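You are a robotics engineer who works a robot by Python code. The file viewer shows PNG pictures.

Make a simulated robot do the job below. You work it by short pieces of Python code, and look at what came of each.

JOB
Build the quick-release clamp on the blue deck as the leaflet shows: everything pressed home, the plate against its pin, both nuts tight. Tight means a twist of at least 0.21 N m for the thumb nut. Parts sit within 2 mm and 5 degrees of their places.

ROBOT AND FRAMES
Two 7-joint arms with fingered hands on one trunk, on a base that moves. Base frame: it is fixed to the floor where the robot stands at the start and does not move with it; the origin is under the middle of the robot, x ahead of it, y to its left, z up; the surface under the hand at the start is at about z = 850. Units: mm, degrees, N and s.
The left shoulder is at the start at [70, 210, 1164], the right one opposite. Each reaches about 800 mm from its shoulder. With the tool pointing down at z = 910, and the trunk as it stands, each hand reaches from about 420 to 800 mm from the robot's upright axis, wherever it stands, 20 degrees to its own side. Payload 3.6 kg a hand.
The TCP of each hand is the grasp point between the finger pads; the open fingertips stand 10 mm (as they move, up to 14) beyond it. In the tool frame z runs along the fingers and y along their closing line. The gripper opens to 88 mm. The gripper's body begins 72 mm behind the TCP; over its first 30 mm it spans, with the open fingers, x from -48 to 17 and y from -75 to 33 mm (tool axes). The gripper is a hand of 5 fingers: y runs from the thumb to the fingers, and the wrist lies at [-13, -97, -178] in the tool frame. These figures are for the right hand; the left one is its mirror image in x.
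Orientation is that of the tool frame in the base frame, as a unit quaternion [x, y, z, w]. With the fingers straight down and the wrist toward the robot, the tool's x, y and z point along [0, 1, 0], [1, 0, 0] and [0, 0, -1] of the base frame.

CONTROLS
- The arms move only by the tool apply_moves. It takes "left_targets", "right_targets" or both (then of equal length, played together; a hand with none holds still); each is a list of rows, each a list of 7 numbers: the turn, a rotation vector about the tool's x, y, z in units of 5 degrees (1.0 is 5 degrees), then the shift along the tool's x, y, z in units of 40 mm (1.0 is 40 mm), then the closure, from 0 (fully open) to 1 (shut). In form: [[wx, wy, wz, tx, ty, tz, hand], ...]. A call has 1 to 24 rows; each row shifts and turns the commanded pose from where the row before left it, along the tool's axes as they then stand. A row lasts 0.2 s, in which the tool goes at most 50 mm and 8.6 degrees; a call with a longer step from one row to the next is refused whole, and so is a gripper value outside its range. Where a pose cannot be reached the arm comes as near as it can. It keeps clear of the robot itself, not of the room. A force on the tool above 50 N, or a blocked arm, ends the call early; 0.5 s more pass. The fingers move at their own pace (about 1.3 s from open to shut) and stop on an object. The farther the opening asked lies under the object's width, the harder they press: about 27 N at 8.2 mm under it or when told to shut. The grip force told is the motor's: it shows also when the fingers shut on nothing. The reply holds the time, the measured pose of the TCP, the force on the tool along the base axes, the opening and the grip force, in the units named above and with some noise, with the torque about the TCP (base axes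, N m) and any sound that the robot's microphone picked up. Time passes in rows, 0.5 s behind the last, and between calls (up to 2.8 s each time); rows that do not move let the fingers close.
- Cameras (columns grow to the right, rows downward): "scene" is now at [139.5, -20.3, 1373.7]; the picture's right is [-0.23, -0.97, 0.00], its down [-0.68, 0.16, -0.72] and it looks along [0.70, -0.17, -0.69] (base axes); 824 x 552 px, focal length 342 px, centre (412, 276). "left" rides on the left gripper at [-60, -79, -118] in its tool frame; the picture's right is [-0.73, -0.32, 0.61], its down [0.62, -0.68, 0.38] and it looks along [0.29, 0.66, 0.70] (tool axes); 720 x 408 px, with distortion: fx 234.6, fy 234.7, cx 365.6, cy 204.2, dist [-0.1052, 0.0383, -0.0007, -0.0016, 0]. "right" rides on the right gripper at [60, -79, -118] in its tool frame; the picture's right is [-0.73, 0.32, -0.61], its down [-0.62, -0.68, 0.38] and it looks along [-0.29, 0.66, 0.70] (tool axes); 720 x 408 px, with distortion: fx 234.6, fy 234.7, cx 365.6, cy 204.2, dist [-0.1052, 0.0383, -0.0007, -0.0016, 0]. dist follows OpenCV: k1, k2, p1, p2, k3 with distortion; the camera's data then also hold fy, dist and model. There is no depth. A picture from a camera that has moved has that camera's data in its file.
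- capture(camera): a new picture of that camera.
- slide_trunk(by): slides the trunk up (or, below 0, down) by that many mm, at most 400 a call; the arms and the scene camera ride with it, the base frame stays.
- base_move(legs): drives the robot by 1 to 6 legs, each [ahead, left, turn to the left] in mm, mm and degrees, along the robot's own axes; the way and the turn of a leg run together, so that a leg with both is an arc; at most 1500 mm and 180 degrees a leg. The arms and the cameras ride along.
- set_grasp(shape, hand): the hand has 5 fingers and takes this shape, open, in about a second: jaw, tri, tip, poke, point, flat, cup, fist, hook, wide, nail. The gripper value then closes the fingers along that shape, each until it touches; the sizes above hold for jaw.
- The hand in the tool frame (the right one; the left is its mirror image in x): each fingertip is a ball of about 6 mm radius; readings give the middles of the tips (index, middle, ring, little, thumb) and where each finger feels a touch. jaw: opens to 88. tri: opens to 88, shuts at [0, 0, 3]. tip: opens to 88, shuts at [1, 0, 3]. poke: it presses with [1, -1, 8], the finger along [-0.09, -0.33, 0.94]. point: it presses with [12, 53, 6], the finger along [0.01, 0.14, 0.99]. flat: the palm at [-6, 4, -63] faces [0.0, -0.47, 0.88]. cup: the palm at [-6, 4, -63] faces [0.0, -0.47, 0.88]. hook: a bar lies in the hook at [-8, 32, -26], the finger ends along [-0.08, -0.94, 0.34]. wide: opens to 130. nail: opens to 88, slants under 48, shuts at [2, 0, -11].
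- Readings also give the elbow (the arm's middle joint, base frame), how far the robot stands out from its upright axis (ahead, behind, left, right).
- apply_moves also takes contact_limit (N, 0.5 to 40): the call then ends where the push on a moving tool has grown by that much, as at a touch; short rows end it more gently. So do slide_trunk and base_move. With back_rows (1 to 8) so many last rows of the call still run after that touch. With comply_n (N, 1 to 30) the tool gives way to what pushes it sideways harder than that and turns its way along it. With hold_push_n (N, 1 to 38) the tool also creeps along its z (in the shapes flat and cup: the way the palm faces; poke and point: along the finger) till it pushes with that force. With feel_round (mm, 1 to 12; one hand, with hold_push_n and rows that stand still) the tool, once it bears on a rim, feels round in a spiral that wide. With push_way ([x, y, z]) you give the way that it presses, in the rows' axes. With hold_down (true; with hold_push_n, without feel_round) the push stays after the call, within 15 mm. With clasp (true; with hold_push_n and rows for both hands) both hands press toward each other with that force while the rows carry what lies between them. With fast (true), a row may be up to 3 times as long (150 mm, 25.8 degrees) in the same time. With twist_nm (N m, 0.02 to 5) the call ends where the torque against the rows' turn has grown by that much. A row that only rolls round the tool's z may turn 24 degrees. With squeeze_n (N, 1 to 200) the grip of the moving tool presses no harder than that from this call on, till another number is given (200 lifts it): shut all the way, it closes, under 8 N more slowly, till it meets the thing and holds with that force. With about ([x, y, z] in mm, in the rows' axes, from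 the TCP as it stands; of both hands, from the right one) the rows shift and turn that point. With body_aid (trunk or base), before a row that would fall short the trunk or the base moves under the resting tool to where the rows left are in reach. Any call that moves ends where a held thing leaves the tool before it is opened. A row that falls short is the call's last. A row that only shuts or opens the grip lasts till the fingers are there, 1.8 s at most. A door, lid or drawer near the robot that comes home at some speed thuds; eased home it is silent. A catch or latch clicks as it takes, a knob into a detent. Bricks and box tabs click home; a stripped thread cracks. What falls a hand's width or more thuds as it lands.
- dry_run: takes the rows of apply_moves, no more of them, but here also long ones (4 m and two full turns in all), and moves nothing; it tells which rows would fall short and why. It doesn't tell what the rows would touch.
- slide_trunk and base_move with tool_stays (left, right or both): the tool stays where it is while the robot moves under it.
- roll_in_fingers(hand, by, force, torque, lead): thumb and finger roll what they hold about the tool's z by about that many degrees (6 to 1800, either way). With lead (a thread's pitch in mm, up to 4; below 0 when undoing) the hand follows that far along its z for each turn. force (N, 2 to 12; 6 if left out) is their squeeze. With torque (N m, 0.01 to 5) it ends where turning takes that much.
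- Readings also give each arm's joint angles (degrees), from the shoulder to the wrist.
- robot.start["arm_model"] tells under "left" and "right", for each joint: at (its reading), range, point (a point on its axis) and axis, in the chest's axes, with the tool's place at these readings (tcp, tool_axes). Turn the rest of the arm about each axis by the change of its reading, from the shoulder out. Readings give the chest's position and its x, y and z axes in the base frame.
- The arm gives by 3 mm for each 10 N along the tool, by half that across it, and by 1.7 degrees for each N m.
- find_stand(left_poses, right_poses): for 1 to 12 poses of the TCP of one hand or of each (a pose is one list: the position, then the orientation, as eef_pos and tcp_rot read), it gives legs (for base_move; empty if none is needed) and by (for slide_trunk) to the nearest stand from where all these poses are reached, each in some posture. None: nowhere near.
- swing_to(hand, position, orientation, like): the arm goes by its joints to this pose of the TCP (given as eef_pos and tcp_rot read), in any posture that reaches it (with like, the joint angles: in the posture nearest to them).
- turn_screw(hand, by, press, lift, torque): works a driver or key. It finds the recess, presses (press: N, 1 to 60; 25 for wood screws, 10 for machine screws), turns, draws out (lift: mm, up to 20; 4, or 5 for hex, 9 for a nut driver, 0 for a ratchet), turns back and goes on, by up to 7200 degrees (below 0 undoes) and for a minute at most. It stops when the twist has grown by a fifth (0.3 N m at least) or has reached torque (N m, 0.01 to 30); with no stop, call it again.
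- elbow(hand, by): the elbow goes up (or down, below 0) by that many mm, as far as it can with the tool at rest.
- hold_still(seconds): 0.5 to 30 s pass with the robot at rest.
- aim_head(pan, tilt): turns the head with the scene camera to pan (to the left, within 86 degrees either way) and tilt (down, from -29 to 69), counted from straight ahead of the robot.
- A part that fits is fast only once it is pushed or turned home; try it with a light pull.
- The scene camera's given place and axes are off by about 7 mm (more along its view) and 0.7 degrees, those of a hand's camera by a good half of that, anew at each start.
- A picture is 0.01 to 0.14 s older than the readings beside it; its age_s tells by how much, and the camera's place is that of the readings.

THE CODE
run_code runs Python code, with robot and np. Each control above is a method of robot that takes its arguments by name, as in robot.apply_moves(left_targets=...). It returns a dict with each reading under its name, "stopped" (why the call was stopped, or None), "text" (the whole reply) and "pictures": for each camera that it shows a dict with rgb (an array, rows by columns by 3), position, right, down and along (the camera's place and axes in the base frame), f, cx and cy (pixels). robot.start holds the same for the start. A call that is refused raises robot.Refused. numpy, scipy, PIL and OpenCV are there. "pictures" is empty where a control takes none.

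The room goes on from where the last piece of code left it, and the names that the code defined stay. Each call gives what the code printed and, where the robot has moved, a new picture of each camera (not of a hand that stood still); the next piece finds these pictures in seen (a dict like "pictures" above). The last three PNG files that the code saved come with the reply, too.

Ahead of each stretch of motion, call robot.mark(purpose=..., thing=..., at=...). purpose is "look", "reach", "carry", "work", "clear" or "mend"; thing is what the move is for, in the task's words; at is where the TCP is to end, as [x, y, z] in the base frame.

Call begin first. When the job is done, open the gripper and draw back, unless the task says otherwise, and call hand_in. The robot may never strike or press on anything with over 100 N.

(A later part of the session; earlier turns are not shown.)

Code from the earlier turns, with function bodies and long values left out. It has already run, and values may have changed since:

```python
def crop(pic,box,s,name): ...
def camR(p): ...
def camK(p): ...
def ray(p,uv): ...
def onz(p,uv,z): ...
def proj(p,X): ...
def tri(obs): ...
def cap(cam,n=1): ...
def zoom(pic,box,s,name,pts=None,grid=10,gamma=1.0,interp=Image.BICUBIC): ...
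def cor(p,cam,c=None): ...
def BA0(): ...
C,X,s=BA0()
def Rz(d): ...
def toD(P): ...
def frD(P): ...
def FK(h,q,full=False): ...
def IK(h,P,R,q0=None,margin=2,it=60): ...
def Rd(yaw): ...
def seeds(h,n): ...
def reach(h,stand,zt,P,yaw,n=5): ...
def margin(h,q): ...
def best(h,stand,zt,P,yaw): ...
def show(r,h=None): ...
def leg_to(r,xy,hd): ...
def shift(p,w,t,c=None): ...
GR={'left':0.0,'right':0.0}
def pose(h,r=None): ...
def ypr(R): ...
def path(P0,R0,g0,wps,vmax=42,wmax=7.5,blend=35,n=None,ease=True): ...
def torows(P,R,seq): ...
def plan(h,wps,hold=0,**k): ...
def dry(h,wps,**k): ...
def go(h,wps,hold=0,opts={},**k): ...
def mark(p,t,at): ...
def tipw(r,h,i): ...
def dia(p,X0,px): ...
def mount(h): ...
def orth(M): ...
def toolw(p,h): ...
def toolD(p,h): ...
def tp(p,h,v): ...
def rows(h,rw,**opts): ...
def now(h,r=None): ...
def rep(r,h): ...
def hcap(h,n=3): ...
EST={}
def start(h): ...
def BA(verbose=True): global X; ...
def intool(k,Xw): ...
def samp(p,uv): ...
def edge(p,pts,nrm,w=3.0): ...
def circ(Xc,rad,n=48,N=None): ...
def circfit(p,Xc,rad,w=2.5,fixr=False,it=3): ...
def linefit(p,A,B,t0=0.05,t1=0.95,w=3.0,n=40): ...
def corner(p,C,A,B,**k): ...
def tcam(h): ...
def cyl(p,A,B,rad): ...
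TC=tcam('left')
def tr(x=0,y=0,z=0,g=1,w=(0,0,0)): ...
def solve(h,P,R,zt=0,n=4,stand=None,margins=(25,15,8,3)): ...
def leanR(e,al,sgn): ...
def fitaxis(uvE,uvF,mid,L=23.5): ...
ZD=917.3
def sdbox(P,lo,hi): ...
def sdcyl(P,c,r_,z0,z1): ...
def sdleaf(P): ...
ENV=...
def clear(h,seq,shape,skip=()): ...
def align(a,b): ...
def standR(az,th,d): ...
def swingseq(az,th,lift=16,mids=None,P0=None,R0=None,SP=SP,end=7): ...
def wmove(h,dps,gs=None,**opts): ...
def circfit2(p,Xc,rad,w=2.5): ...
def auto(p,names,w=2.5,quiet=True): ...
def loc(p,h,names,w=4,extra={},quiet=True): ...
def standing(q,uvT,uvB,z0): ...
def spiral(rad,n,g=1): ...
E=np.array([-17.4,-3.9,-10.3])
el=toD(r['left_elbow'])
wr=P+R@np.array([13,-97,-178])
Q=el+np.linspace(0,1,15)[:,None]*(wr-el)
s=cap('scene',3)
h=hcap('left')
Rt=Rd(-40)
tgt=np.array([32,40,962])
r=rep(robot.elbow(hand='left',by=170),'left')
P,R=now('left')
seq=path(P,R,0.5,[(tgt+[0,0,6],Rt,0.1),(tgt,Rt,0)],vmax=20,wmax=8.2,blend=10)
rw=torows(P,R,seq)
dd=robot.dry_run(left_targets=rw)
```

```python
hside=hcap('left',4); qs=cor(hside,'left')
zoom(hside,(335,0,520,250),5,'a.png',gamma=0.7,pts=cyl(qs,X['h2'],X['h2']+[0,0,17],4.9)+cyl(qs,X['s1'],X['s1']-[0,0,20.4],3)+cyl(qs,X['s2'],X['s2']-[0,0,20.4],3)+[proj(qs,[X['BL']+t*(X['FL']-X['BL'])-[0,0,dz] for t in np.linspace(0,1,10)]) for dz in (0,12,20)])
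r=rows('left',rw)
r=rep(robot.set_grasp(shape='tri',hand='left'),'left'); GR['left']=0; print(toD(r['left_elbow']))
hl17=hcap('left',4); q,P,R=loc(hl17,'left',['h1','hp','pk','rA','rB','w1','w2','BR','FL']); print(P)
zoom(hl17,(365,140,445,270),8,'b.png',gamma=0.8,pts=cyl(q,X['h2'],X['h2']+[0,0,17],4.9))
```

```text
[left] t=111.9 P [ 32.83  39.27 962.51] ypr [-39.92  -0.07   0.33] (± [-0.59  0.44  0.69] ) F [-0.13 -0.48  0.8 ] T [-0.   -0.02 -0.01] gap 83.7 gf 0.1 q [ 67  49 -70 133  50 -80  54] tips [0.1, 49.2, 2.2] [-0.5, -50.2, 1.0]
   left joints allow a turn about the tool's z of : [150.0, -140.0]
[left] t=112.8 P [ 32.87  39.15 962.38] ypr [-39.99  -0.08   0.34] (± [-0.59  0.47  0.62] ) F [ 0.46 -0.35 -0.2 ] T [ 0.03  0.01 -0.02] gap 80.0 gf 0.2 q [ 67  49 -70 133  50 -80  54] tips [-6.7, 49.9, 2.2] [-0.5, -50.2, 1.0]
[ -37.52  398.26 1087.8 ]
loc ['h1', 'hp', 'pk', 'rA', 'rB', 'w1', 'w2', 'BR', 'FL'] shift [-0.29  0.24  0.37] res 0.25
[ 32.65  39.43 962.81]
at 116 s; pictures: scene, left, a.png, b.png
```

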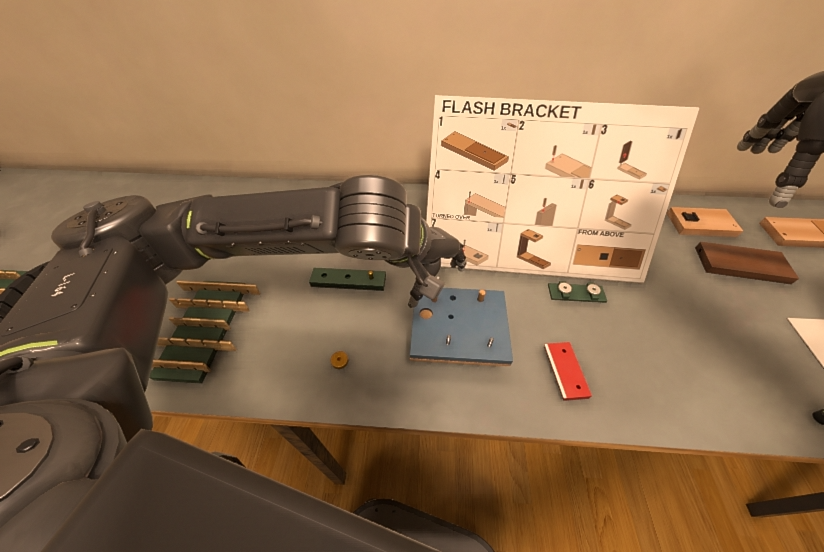

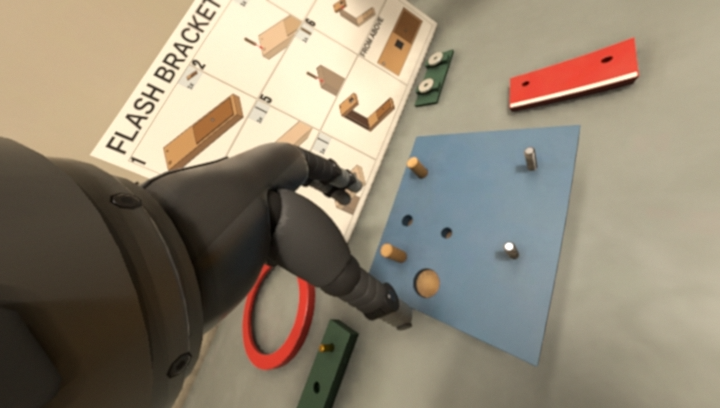

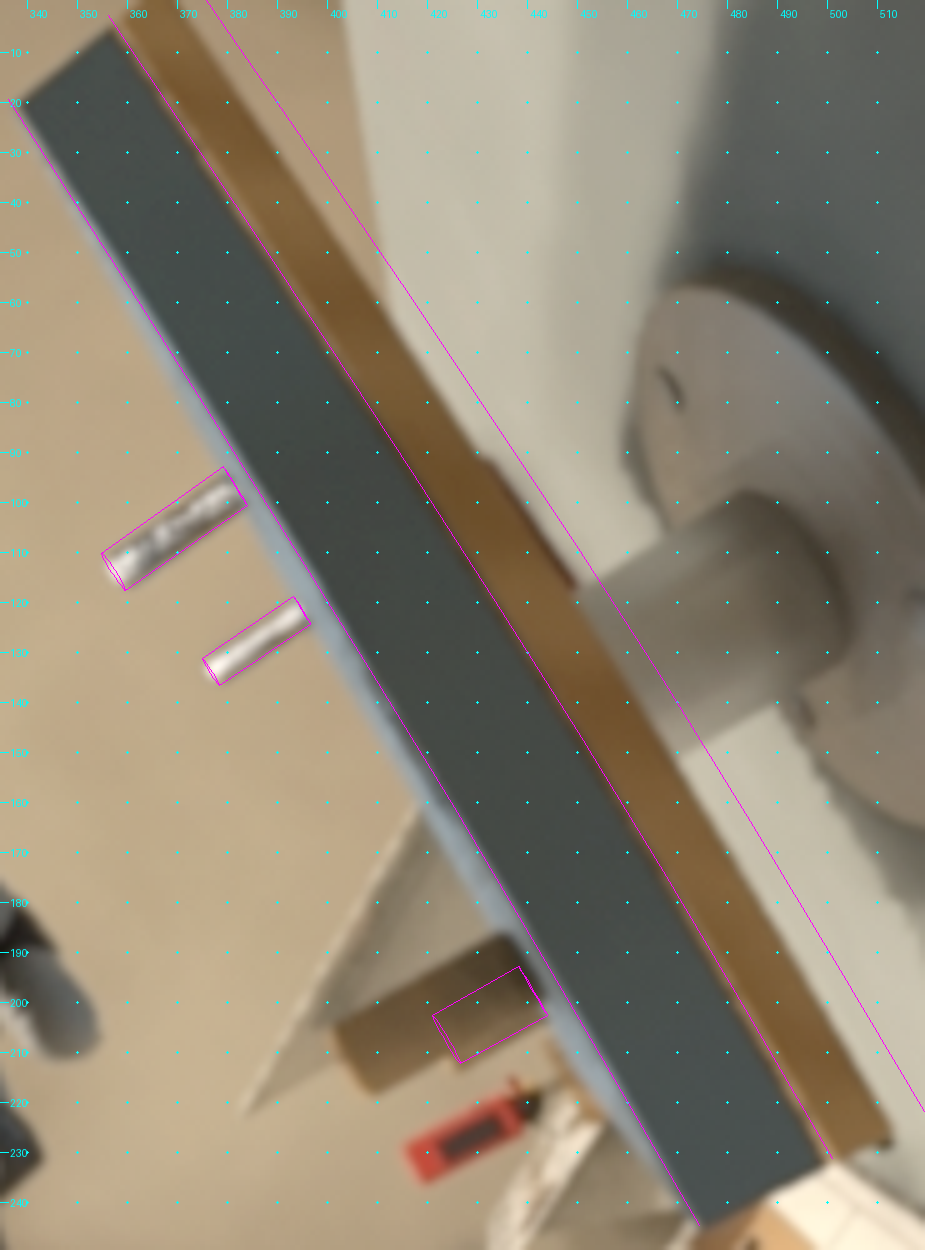

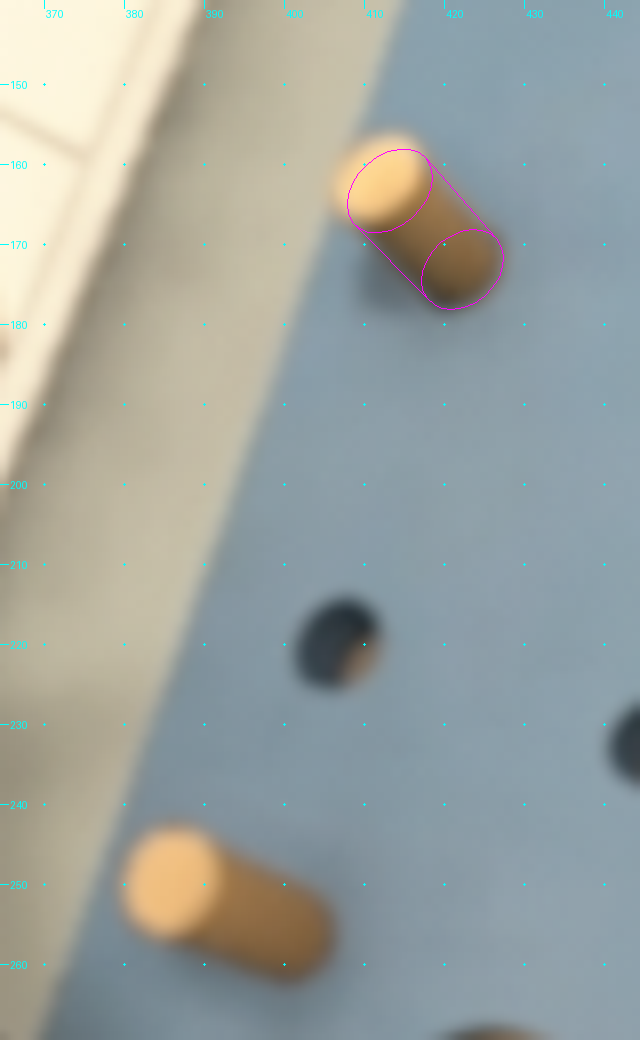

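```python
D1=toD(onz(q,(385.9,249.6),ZD+22.5)); print(D1, toD(onz(q,(411.7,161.7),ZD+19.3)))
tgt=D1-Rt@np.array([0.4,1.3,-3.0])
mark('reach','dowel',tgt)
EST['left']=(P,R)
r=go('left',[(tgt+[0,0,12],Rt,0.6),(tgt,Rt,0.74)],vmax=6,blend=4,hold=2); print(r['left_fingertips'])
h=hcap('left',4); q,P,R=loc(h,'left',['h1','hp','pk','rA','rB','w1','w2','BR','FL'])
print(P,'dowel top in tool',R.T@(D1-P))
zoom(h,(335,205,405,275),10,'a.png',gamma=0.7,pts=cyl(q,frD(D1),frD(D1-[0,0,22]),4.9)+list(proj(TC,h['tips'][[0,1,4]])))
```

```text
[ 32.55  40.78 939.8 ] [ 39.61 -33.08 936.6 ]
[left] t=119.1 P [ 31.33  41.45 935.55] ypr [-39.97   0.37  -0.06] (± [ 0.28 -0.16  0.65] ) F [-0.41 -0.06 -0.9 ] T [ 0.02  0.06 -0.01] gap 23.5 gf 0.0 q [ 72  51 -81 133  48 -73  58] tips [-7.2, 17.5, 2.6] [0.5, -18.2, 2.4]
   left_mean force : [0.12, -0.26, -0.15]
   right_mean force : [-0.15, 0.02, -0.14]
   left joints allow a turn about the tool's z of : [160.0, -140.0]
[[-7.2, 17.5, 2.6], [8.6, 16.5, 3.3], [20.3, -6.3, -45.9], [30.5, -6.1, -52.4], [0.5, -18.2, 2.4]]
loc ['h1', 'hp', 'pk', 'rA', 'rB', 'w1', 'w2', 'BR', 'FL'] shift [-0.48  0.05  0.91] res 0.27
[ 30.95  41.37 936.55] dowel top in tool [ 0.58  1.59 -3.26]
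at 119 s; pictures: scene, left, a.png
```

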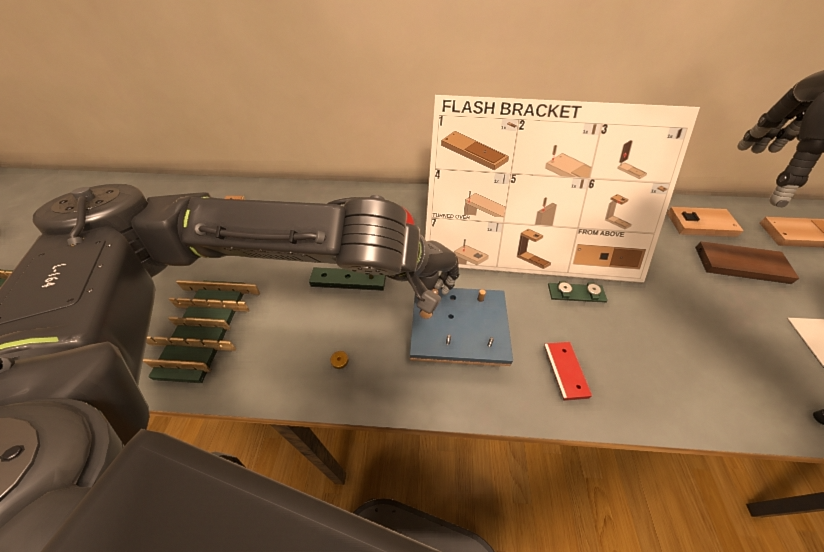

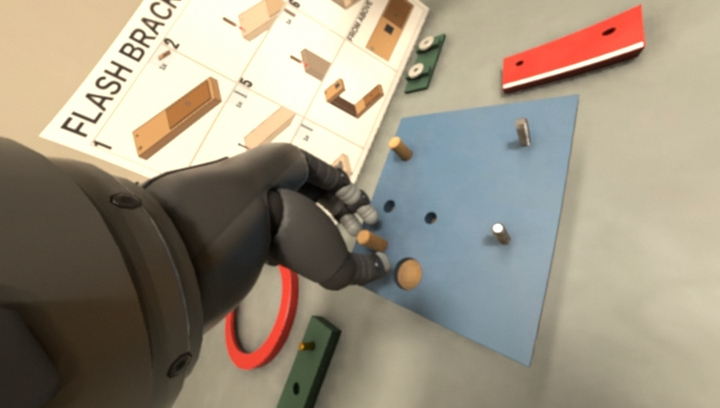

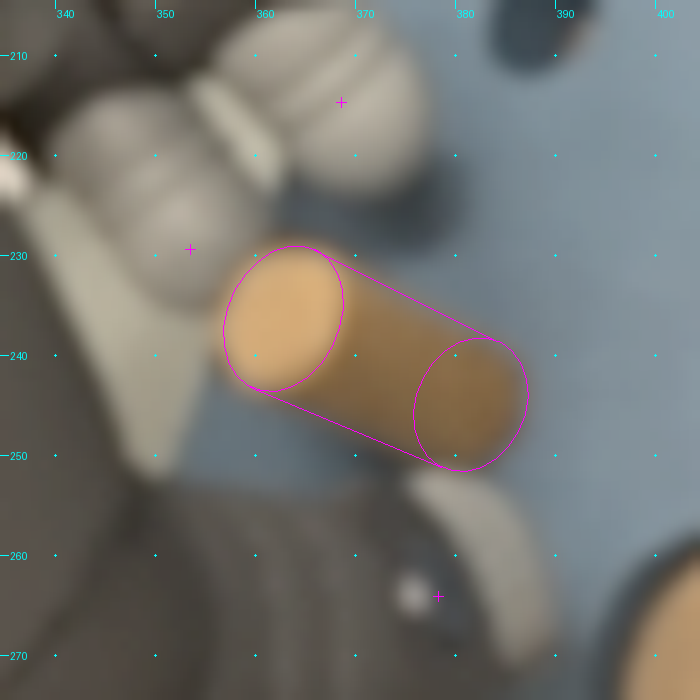

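```python
r=rows('left',[tr(0.2,-0.1,0,g=0.78),tr(g=1)],squeeze_n=4)
DT=np.array([0.3,2.1,0]); H1=toD(X['h1'])
tgt=np.r_[(H1-Rt@DT)[:2],P[2]+3.2]
mark('carry','dowel',tgt)
EST['left']=(P+R@[0.2,-0.1,0],R)
r=go('left',[(P+[0,0,7],Rt,1),(tgt+[0,0,4],Rt,1),(tgt,Rt,1)],vmax=9,blend=5,hold=1,opts=dict(squeeze_n=7)); print(r['left_fingertips'],tgt)
h=hcap('left',5); q,P,R=loc(h,'left',['hp','pk','rA','rB','w1','w2','BR','FL'])
print(P,'hole in tool',R.T@(H1-P))
zoom(h,(345,215,405,265),15,'a.png',gamma=0.7,pts=cyl(TC,[0.2,1.6,-3.3],[0.2,1.6,18.5],4.9)+[proj(q,circ(X['h1'],5.1))])
```

```text
[left] t=121.2 P [ 31.8   42.34 936.47] ypr [-39.98   0.37  -0.04] (± [-0.6  -0.57  1.03] ) F [-0.52 -0.32 -0.1 ] T [0.01 0.02 0.  ] gap 1.9 gf 4.1 q [ 72  51 -81 133  48 -73  58] tips [-7.9, 4.7, 2.4] [-0.8, -7.9, 1.4]
   left_touch : [[-3.7, 2.2, 4.5], [4.3, 4.8, 2.6], None, None, [-0.6, -4.1, 2.5]]
   left joints allow a turn about the tool's z of : [160.0, -140.0]
[left] t=123.0 P [ 38.46  12.94 939.23] ypr [-39.96  -0.28   0.06] (± [ 0.85 -0.45  1.47] ) F [0.04 0.98 0.4 ] T [-0.01 -0.03  0.01] gap 2.7 gf 7.0 q [ 80  45 -89 129  48 -71  64] tips [-7.0, 2.6, 3.0] [-1.1, -7.5, 1.1]
   left_touch : [[-3.4, 2.2, 3.4], [5.7, 5.4, 2.9], None, None, [1.2, -2.7, 2.4]]
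   left joints allow a turn about the tool's z of : [150.0, -140.0]
[[-7.0, 2.6, 3.0], [7.9, 5.8, 3.1], [20.5, -4.7, -54.7], [30.7, -5.1, -58.5], [-1.1, -7.5, 1.1]] [ 37.1   12.31 939.75]
loc ['hp', 'pk', 'rA', 'rB', 'w1', 'w2', 'BR'] shift [-0.92 -0.66  0.44] res 0.20
[ 37.54  12.1  939.67] hole in tool [ 0.17  1.5  22.16]
at 123 s; pictures: scene, left, a.png
```

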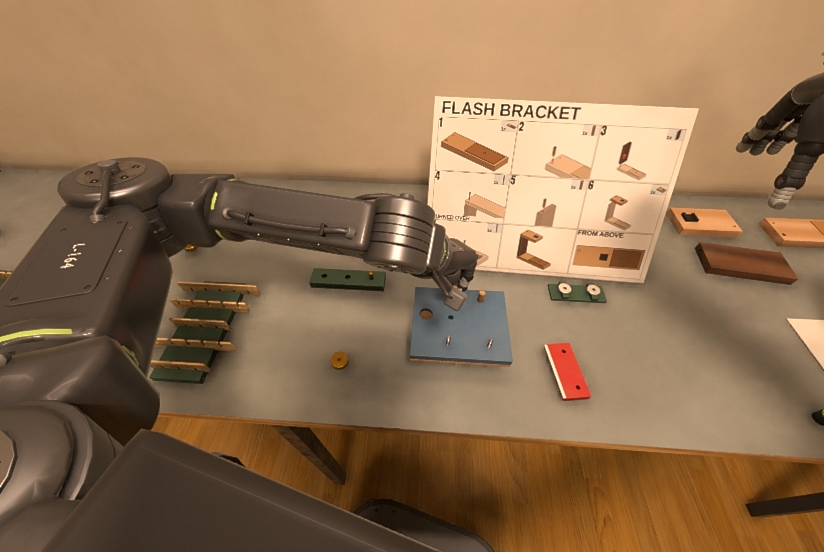

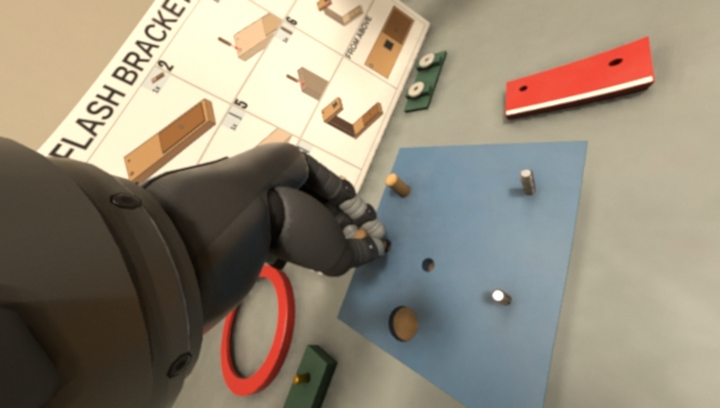

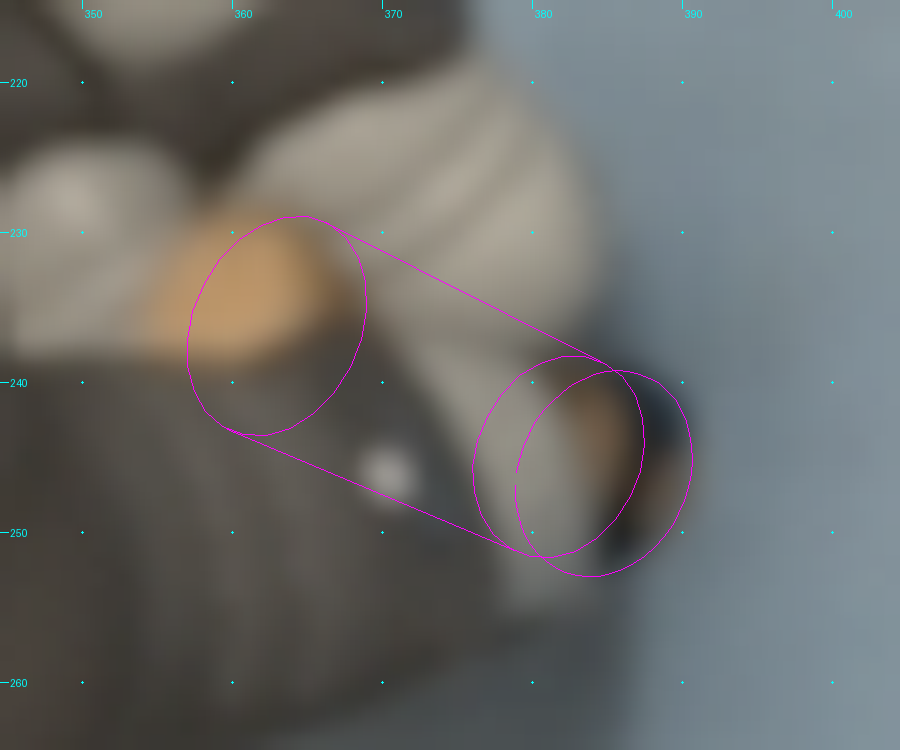

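```python
mark('work','dowel',[36.7,12,932])
r=rows('left',[tr(-0.7,-0.6,1.3),tr(z=1.2),tr(z=0.8),tr(z=0.8),tr(z=0.9),tr(z=1),tr(z=1.2),tr(z=1)],contact_limit=2.5)
h=hcap('left',4); q,P,R=loc(h,'left',['hp','pk','rA','rB','w1','w2','BR','FR'])
print(P,'hole in tool',R.T@(H1-P))
zoom(h,(345,215,405,265),15,'a.png',gamma=0.7,pts=cyl(TC,[0.2,1.6,-3.3],[0.2,1.6,18.5],4.9)+[proj(q,circ(X['h1'],5.1))])
```

```text
[left] t=124.9 P [ 36.62  13.36 936.52] ypr [-39.98  -0.29   0.02] (± [-0.26 -0.23  0.38] ) F [-0.04 -0.45  0.2 ] T [ 0.01  0.02 -0.02] gap 1.6 gf 6.4 q [ 79  46 -89 129  47 -71  64] tips [-7.0, 2.6, 3.0] [-0.2, -7.1, 1.4]
STOPPED: stopped in row 7 (left hand): the force on the tool changed by as much as was asked; the commanded pose now lies on the row's line, as far along as the tool got
   left_touch : [[-2.6, 2.3, 3.0], [4.9, 6.1, 3.1], None, None, [1.3, -1.4, 1.9]]
   left joints allow a turn about the tool's z of : [150.0, -140.0]
skip w2 0.30598305036671614 11.772799388293949
loc ['hp', 'pk', 'rA', 'rB', 'w1', 'w2', 'BR', 'FR'] shift [-0.59 -0.75 -0.41] res 0.37
[ 35.93  12.46 936.03] hole in tool [ 0.95  2.99 18.53]
at 125 s; pictures: scene, left, a.png
```

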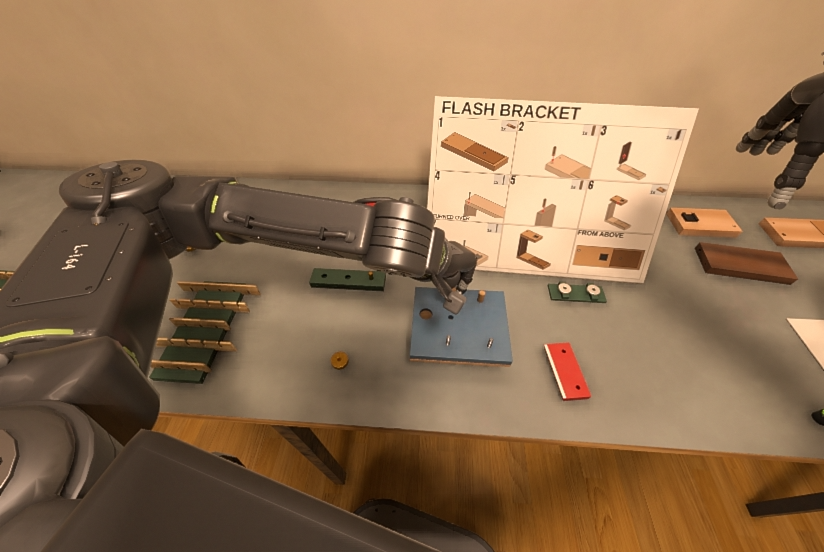

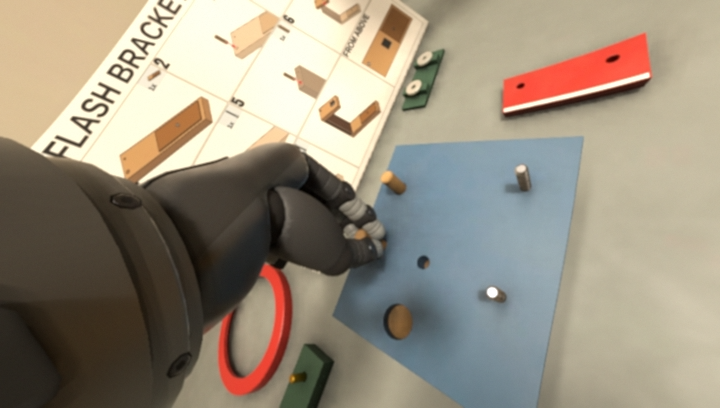

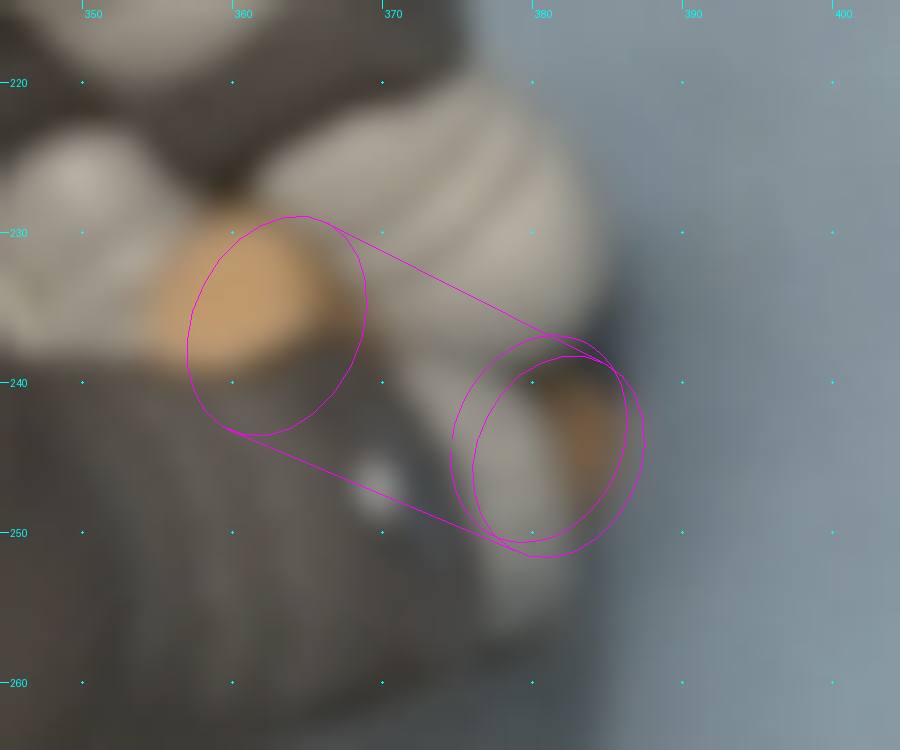

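```python
r=rows('left',[tr(-0.4,0.6)]+spiral(0.7,7)+[tr()],hold_push_n=3,squeeze_n=5); print(r['left_fingertips'])
h=hcap('left',4); q,P,R=loc(h,'left',['hp','pk','rA','rB','w1','w2','BR'])
print(P,'hole in tool',R.T@(H1-P))
zoom(h,(345,215,405,265),15,'a.png',gamma=0.7,pts=cyl(TC,[0.2,1.6,-3.3],[0.2,1.6,18.5],4.9)+[proj(q,circ(X['h1'],5.1))])
```

```text
[left] t=127.2 P [ 37.01  12.19 931.86] ypr [-39.95  -0.32  -0.03] (± [-1.32 -0.08  1.04] ) F [ 0.65 -0.28  2.  ] T [ 0.02 -0.03  0.01] gap 0.8 gf 4.4 q [ 79  45 -89 129  46 -70  64] tips [-8.4, 3.6, 3.8] [-0.5, -8.7, 3.5]
   left_touch : [[-3.5, 2.3, 3.5], [4.9, 5.0, 5.1], None, None, [1.0, -3.4, 2.4]]
   left joints allow a turn about the tool's z of : [150.0, -140.0]
[[-8.4, 3.6, 3.8], [7.9, 7.1, 3.0], [21.2, -4.5, -51.8], [31.5, -6.2, -58.2], [-0.5, -8.7, 3.5]]
loc ['hp', 'pk', 'rA', 'rB', 'w1', 'w2', 'BR'] shift [-0.59 -0.46  0.54] res 0.22
[ 36.45  11.56 932.44] hole in tool [ 1.3   2.01 14.93]
at 127 s; pictures: scene, left, a.png
```

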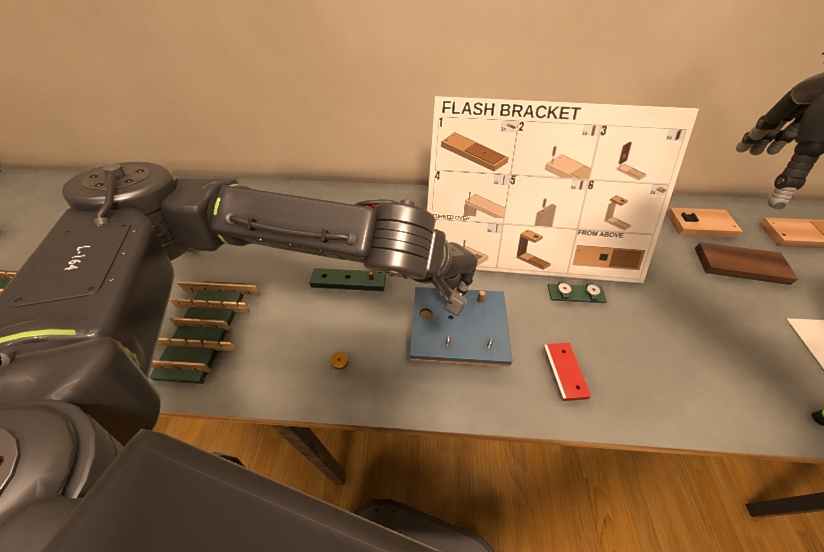

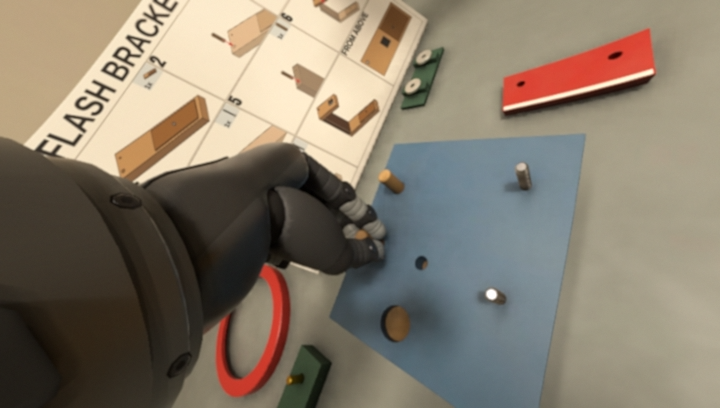

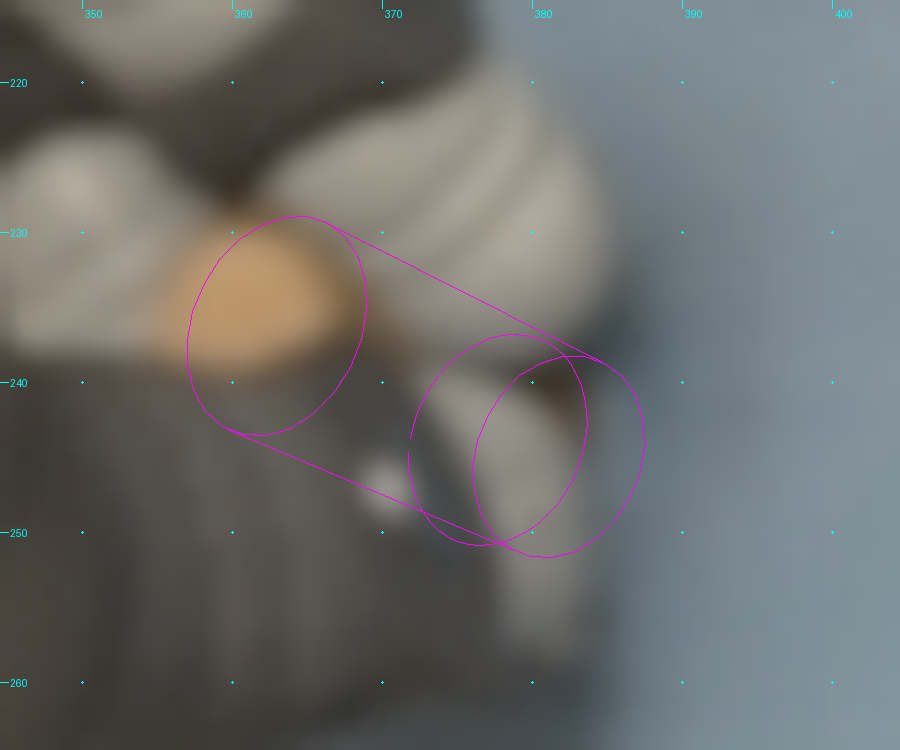

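```python
FD=np.array([0.09,-0.33,0.94]); FD/=np.linalg.norm(FD); PT=np.array([-1,-1,8.])
def pokeR(yaw,h='left'):
    f=FD*([1,1,1] if h=='left' else [-1,1,1]); return Rd(yaw)@align(f,np.array([0,0,1.]))
Rk=pokeR(-40); tgt=H1+[0,0,19.3+16]-Rk@PT
mark('clear','dowel',tgt)
r=rows('left',[tr(g=0.8),tr(z=-8,g=0.72),tr(z=-14,g=0.6)])
r=go('left',[(tgt+[0,0,6],Rk,0.3)])
r=rep(robot.set_grasp(shape='poke',hand='left'),'left'); GR['left']=0; print(r['left_fingertips'])
h=hcap('left',4); q,P,R=loc(h,'left',['hp','pk','rA','rB','w1','w2','BR']); print(P,P+R@PT,P+R@h['tips'][0])
zoom(h,(320,160,460,300),7,'a.png',gamma=0.7,pts=cyl(q,X['h1'],X['h1']+[0,0,19],4.9)+cyl(q,X['h2'],X['h2']+[0,0,19],4.9)+list(proj(TC,[PT,h['tips'][0]])))
```

```text
[left] t=129.2 P [ 36.22  12.05 953.72] ypr [-39.99  -0.3    0.01] (± [0.05 0.51 0.98] ) F [ 1.17  0.04 -0.4 ] T [-0.    0.01  0.03] gap 32.7 gf 0.1 q [ 83  46 -90 130  50 -71  64] tips [-7.9, 23.3, 4.1] [-0.1, -24.5, 2.9]
   left joints allow a turn about the tool's z of : [150.0, -140.0]
[left] t=130.4 P [ 38.33  13.5  967.32] ypr [-39.18 -18.93  -5.33] (± [-0.1   0.05  1.18] ) F [0.63 0.58 0.  ] T [ 0.01 -0.06 -0.02] gap 62.0 gf 0.0 q [ 74  55 -87 138  26 -60  74] tips [-7.9, 36.2, 4.0] [0.4, -37.3, 3.5]
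   left joints allow a turn about the tool's z of : [40.0, -20.0]
[left] t=132.0 P [ 38.37  13.63 967.16] ypr [-39.11 -18.89  -5.36] (± [-0.08  0.06  1.14] ) F [ 0.46  1.26 -0.1 ] T [-0.01  0.02  0.  ] gap 0.3 gf 0.0 q [ 74  55 -87 138  26 -60  74] tips [-0.2, 4.1, 3.6] [-8.5, 1.3, -31.9]
[[-0.2, 4.1, 3.6], [8.5, -3.3, -35.1], [20.7, -5.3, -42.3], [33.3, -6.9, -46.3], [-8.5, 1.3, -31.9]]
loc ['hp', 'pk', 'rA', 'rB', 'w1', 'w2', 'BR'] shift [ 0.29  0.11 -0.62] res 0.21
[ 38.72  13.75 966.61] [ 38.87  11.38 958.84] [ 42.29  10.16 964.57]
at 132 s; pictures: scene, left, a.png
```

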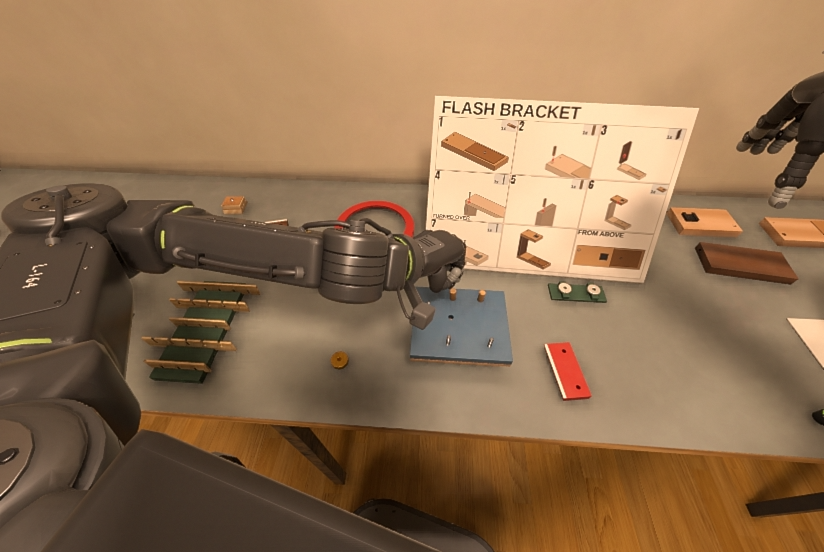

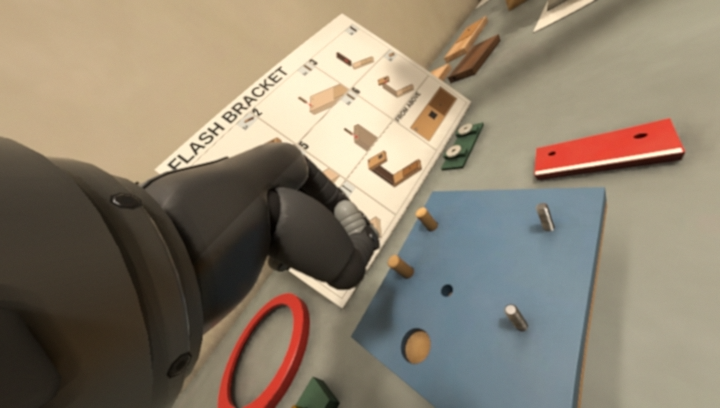

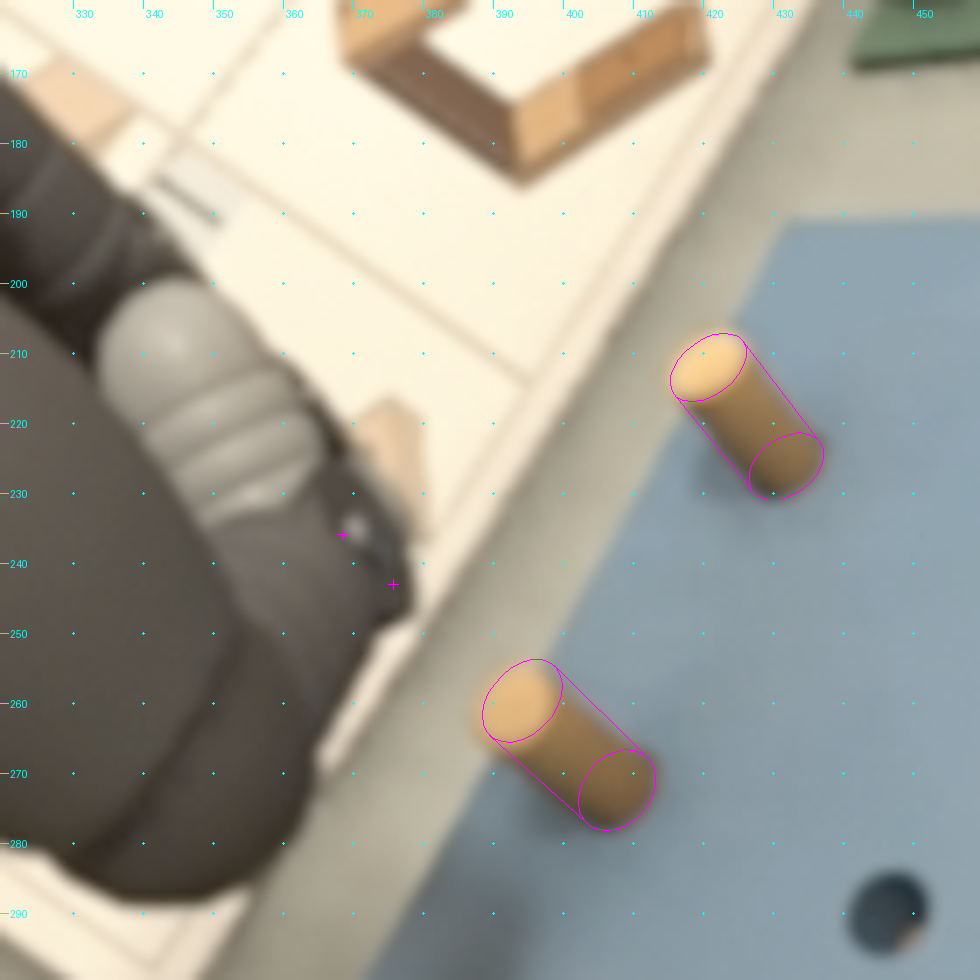

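```python
PT=np.array([0,1.3,9.2]); top=H1+[0,0,19]
tgt=top-Rk@PT
mark('work','dowel',tgt+[0,0,-9])
r=rows('left',torows(P,R,[(tgt+[0,0,z],Rk,0) for z in (15,9,4.5,2,0.5,-1,-2.5,-4)]),contact_limit=4)
P,R=now('left'); 
if r.get('left_touch'): print(P+R@np.array(r['left_touch'][0]))
s=cap('scene',3); zoom(s,(430,265,500,315),12,'a.png',gamma=0.7)
```

```text
[left] t=134.4 P [ 35.89  12.47 943.46] ypr [-38.96 -19.14  -5.75] (± [0.16 0.64 0.24] ) F [-0.5  -0.09  0.8 ] T [-0.01  0.01  0.02] gap 0.3 gf 0.2 q [ 70  55 -88 138  20 -59  75] tips [-1.6, -0.8, 1.8] [-5.2, -3.0, -34.5]
STOPPED: stopped in row 8 (left hand): the force on the tool changed by as much as was asked; the commanded pose now lies on the row's line, as far along as the tool got
   left joints allow a turn about the tool's z of : [40.0, -20.0]
at 134 s; pictures: scene, left, a.png
```

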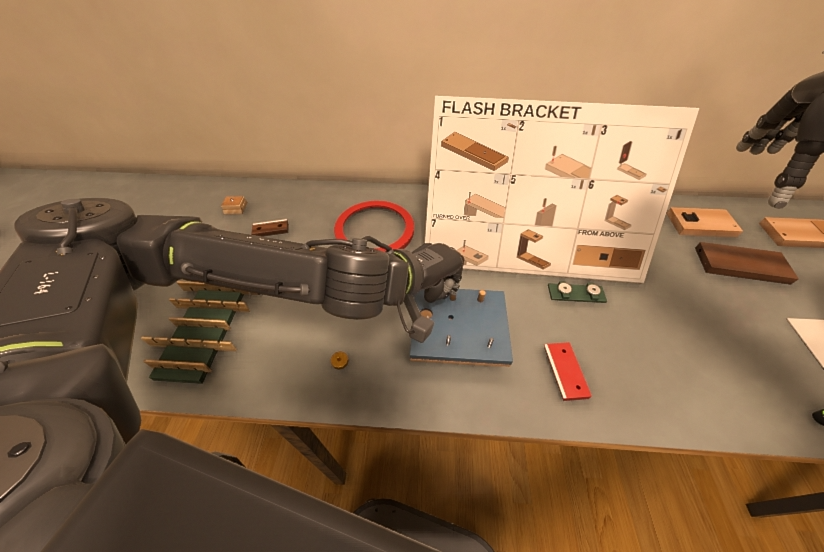

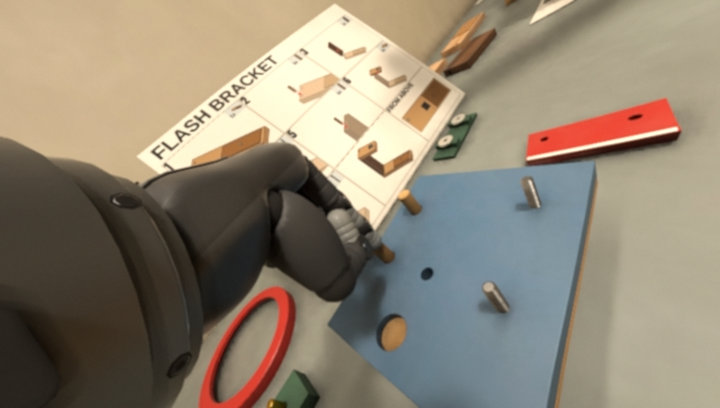

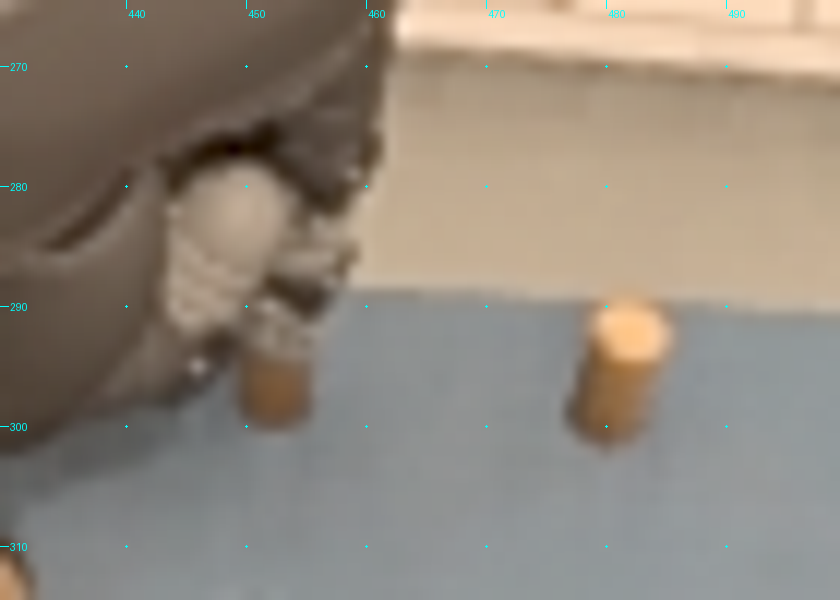

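```python
PT=np.array([-1.2,-1.6,8.0])
h=hcap('left',3); q,P,R=loc(h,'left',['hp','pk','rA','rB','w1','w2','BR']); print(P+R@PT)
tgt=np.r_[(top-Rk@PT)[:2],P[2]]
seq=[((P+tgt)/2+[0,0,1.2],Rk,0),(tgt+[0,0,1],Rk,0)]+[(tgt-[0,0,z],Rk,0) for z in np.arange(1.5,20,1.8)]
r=rows('left',torows(P,R,seq),contact_limit=25)
h=hcap('left',3); q,P,R=loc(h,'left',['hp','pk','rA','rB','w1','w2','BR']); print(P+R@PT)
zoom(h,(330,180,440,300),8,'b.png',gamma=0.7)
```

```text
skip w2 0.3576194157538721 11.80531225104661
loc ['hp', 'pk', 'rA', 'rB', 'w1', 'BR'] shift [0.36 0.59 0.24] res 0.20
[ 35.86  10.83 935.83]
[left] t=137.3 P [ 40.87  13.5  941.76] ypr [-39.38 -19.83  -5.18] (± [ 0.5  -1.05  0.44] ) F [-0.04 -0.98  3.6 ] T [-0.    0.03  0.  ] gap 0.3 gf 0.2 q [ 69  55 -88 137  19 -58  74] tips [-2.2, -0.3, 2.0] [-5.2, -3.0, -34.5]
STOPPED: stopped in row 12 (left hand): the force on the tool changed by as much as was asked; the commanded pose now lies on the row's line, as far along as the tool got
   left_touch : [[-1.8, 1.3, 7.9], None, None, None, None]
   left joints allow a turn about the tool's z of : [40.0, -20.0]
skip w2 0.10565379275594647 14.496000637265924
loc ['hp', 'pk', 'rA', 'rB', 'w1', 'w2', 'BR'] shift [-1.19  0.48 -0.2 ] res 0.20
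[ 39.38  11.61 933.7 ]
at 138 s; pictures: scene, left, b.png
```

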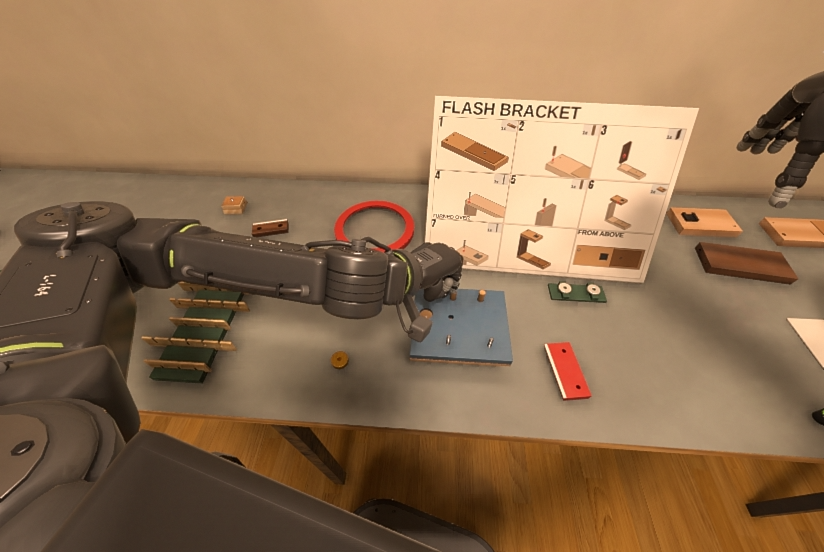

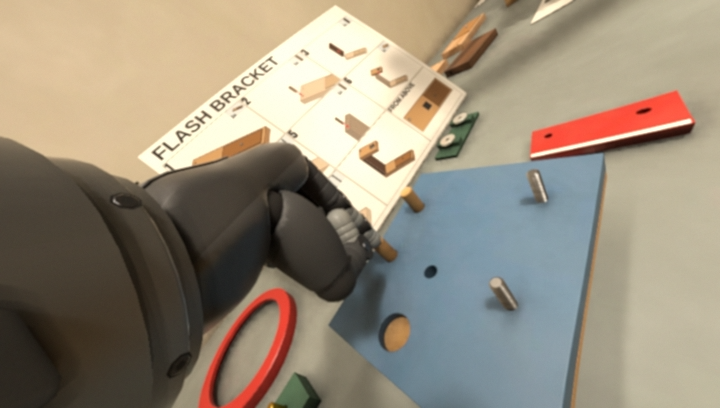

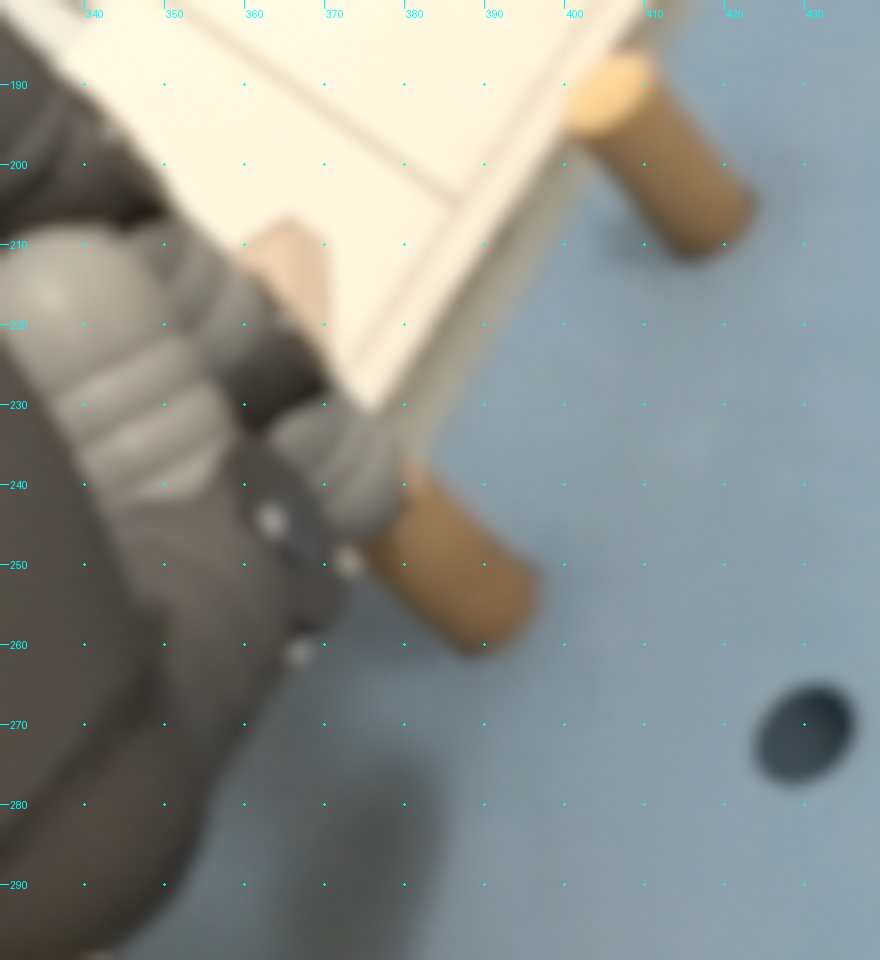

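```python
PT=np.array([-1.7,0.3,7.9])
tgt=np.r_[(top-R@PT)[:2],P[2]]; print(tgt-P)
r=rows('left',torows(P,R,[(P+[0,0,1.8],R,0),(tgt+[0,0,1.8],R,0),(tgt,R,0)]))
r=rows('left',[tr(g=0)]*10,hold_push_n=32)
h=hcap('left',3); q,P,R=loc(h,'left',['hp','pk','rA','rB','w1','BR']); print(P+R@PT)
zoom(h,(330,180,440,300),8,'b.png',gamma=0.7)
```

```text
[-1.52  1.05  0.  ]
[left] t=138.8 P [ 38.36  15.66 941.53] ypr [-39.37 -19.87  -5.21] (± [-0.56 -0.76  1.27] ) F [-0.13  0.06  2.2 ] T [-0.04 -0.01  0.01] gap 0.3 gf 0.1 q [ 68  55 -88 137  19 -58  74] tips [-1.4, -1.2, 2.4] [-5.2, -3.0, -34.5]
   left_touch : [[-3.6, -0.3, 6.9], None, None, None, None]
   left joints allow a turn about the tool's z of : [40.0, -20.0]
[left] t=141.5 P [ 35.31  16.21 933.56] ypr [-39.63 -20.86  -5.17] (± [-0.42 -0.22  0.64] ) F [-2.77  4.49 30.1 ] T [-0.1  -0.13 -0.02] gap 0.3 gf 0.1 q [ 66  55 -88 137  16 -56  75] tips [-1.9, 2.0, 2.8] [-5.2, -3.0, -34.5]
   left_mean force : [-0.51, 2.18, 24.05]
   left_touch : [[0.8, 4.4, 8.3], None, None, None, None]
   right_mean force : [-0.03, -0.21, 0.1]
   left joints allow a turn about the tool's z of : [60.0, -20.0]
   heard : snap
loc ['hp', 'pk', 'rA', 'rB', 'w1', 'BR'] shift [-0.08 -0.45  0.18] res 0.27
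[ 36.01  11.9  926.64]
at 142 s; pictures: scene, left, b.png
```

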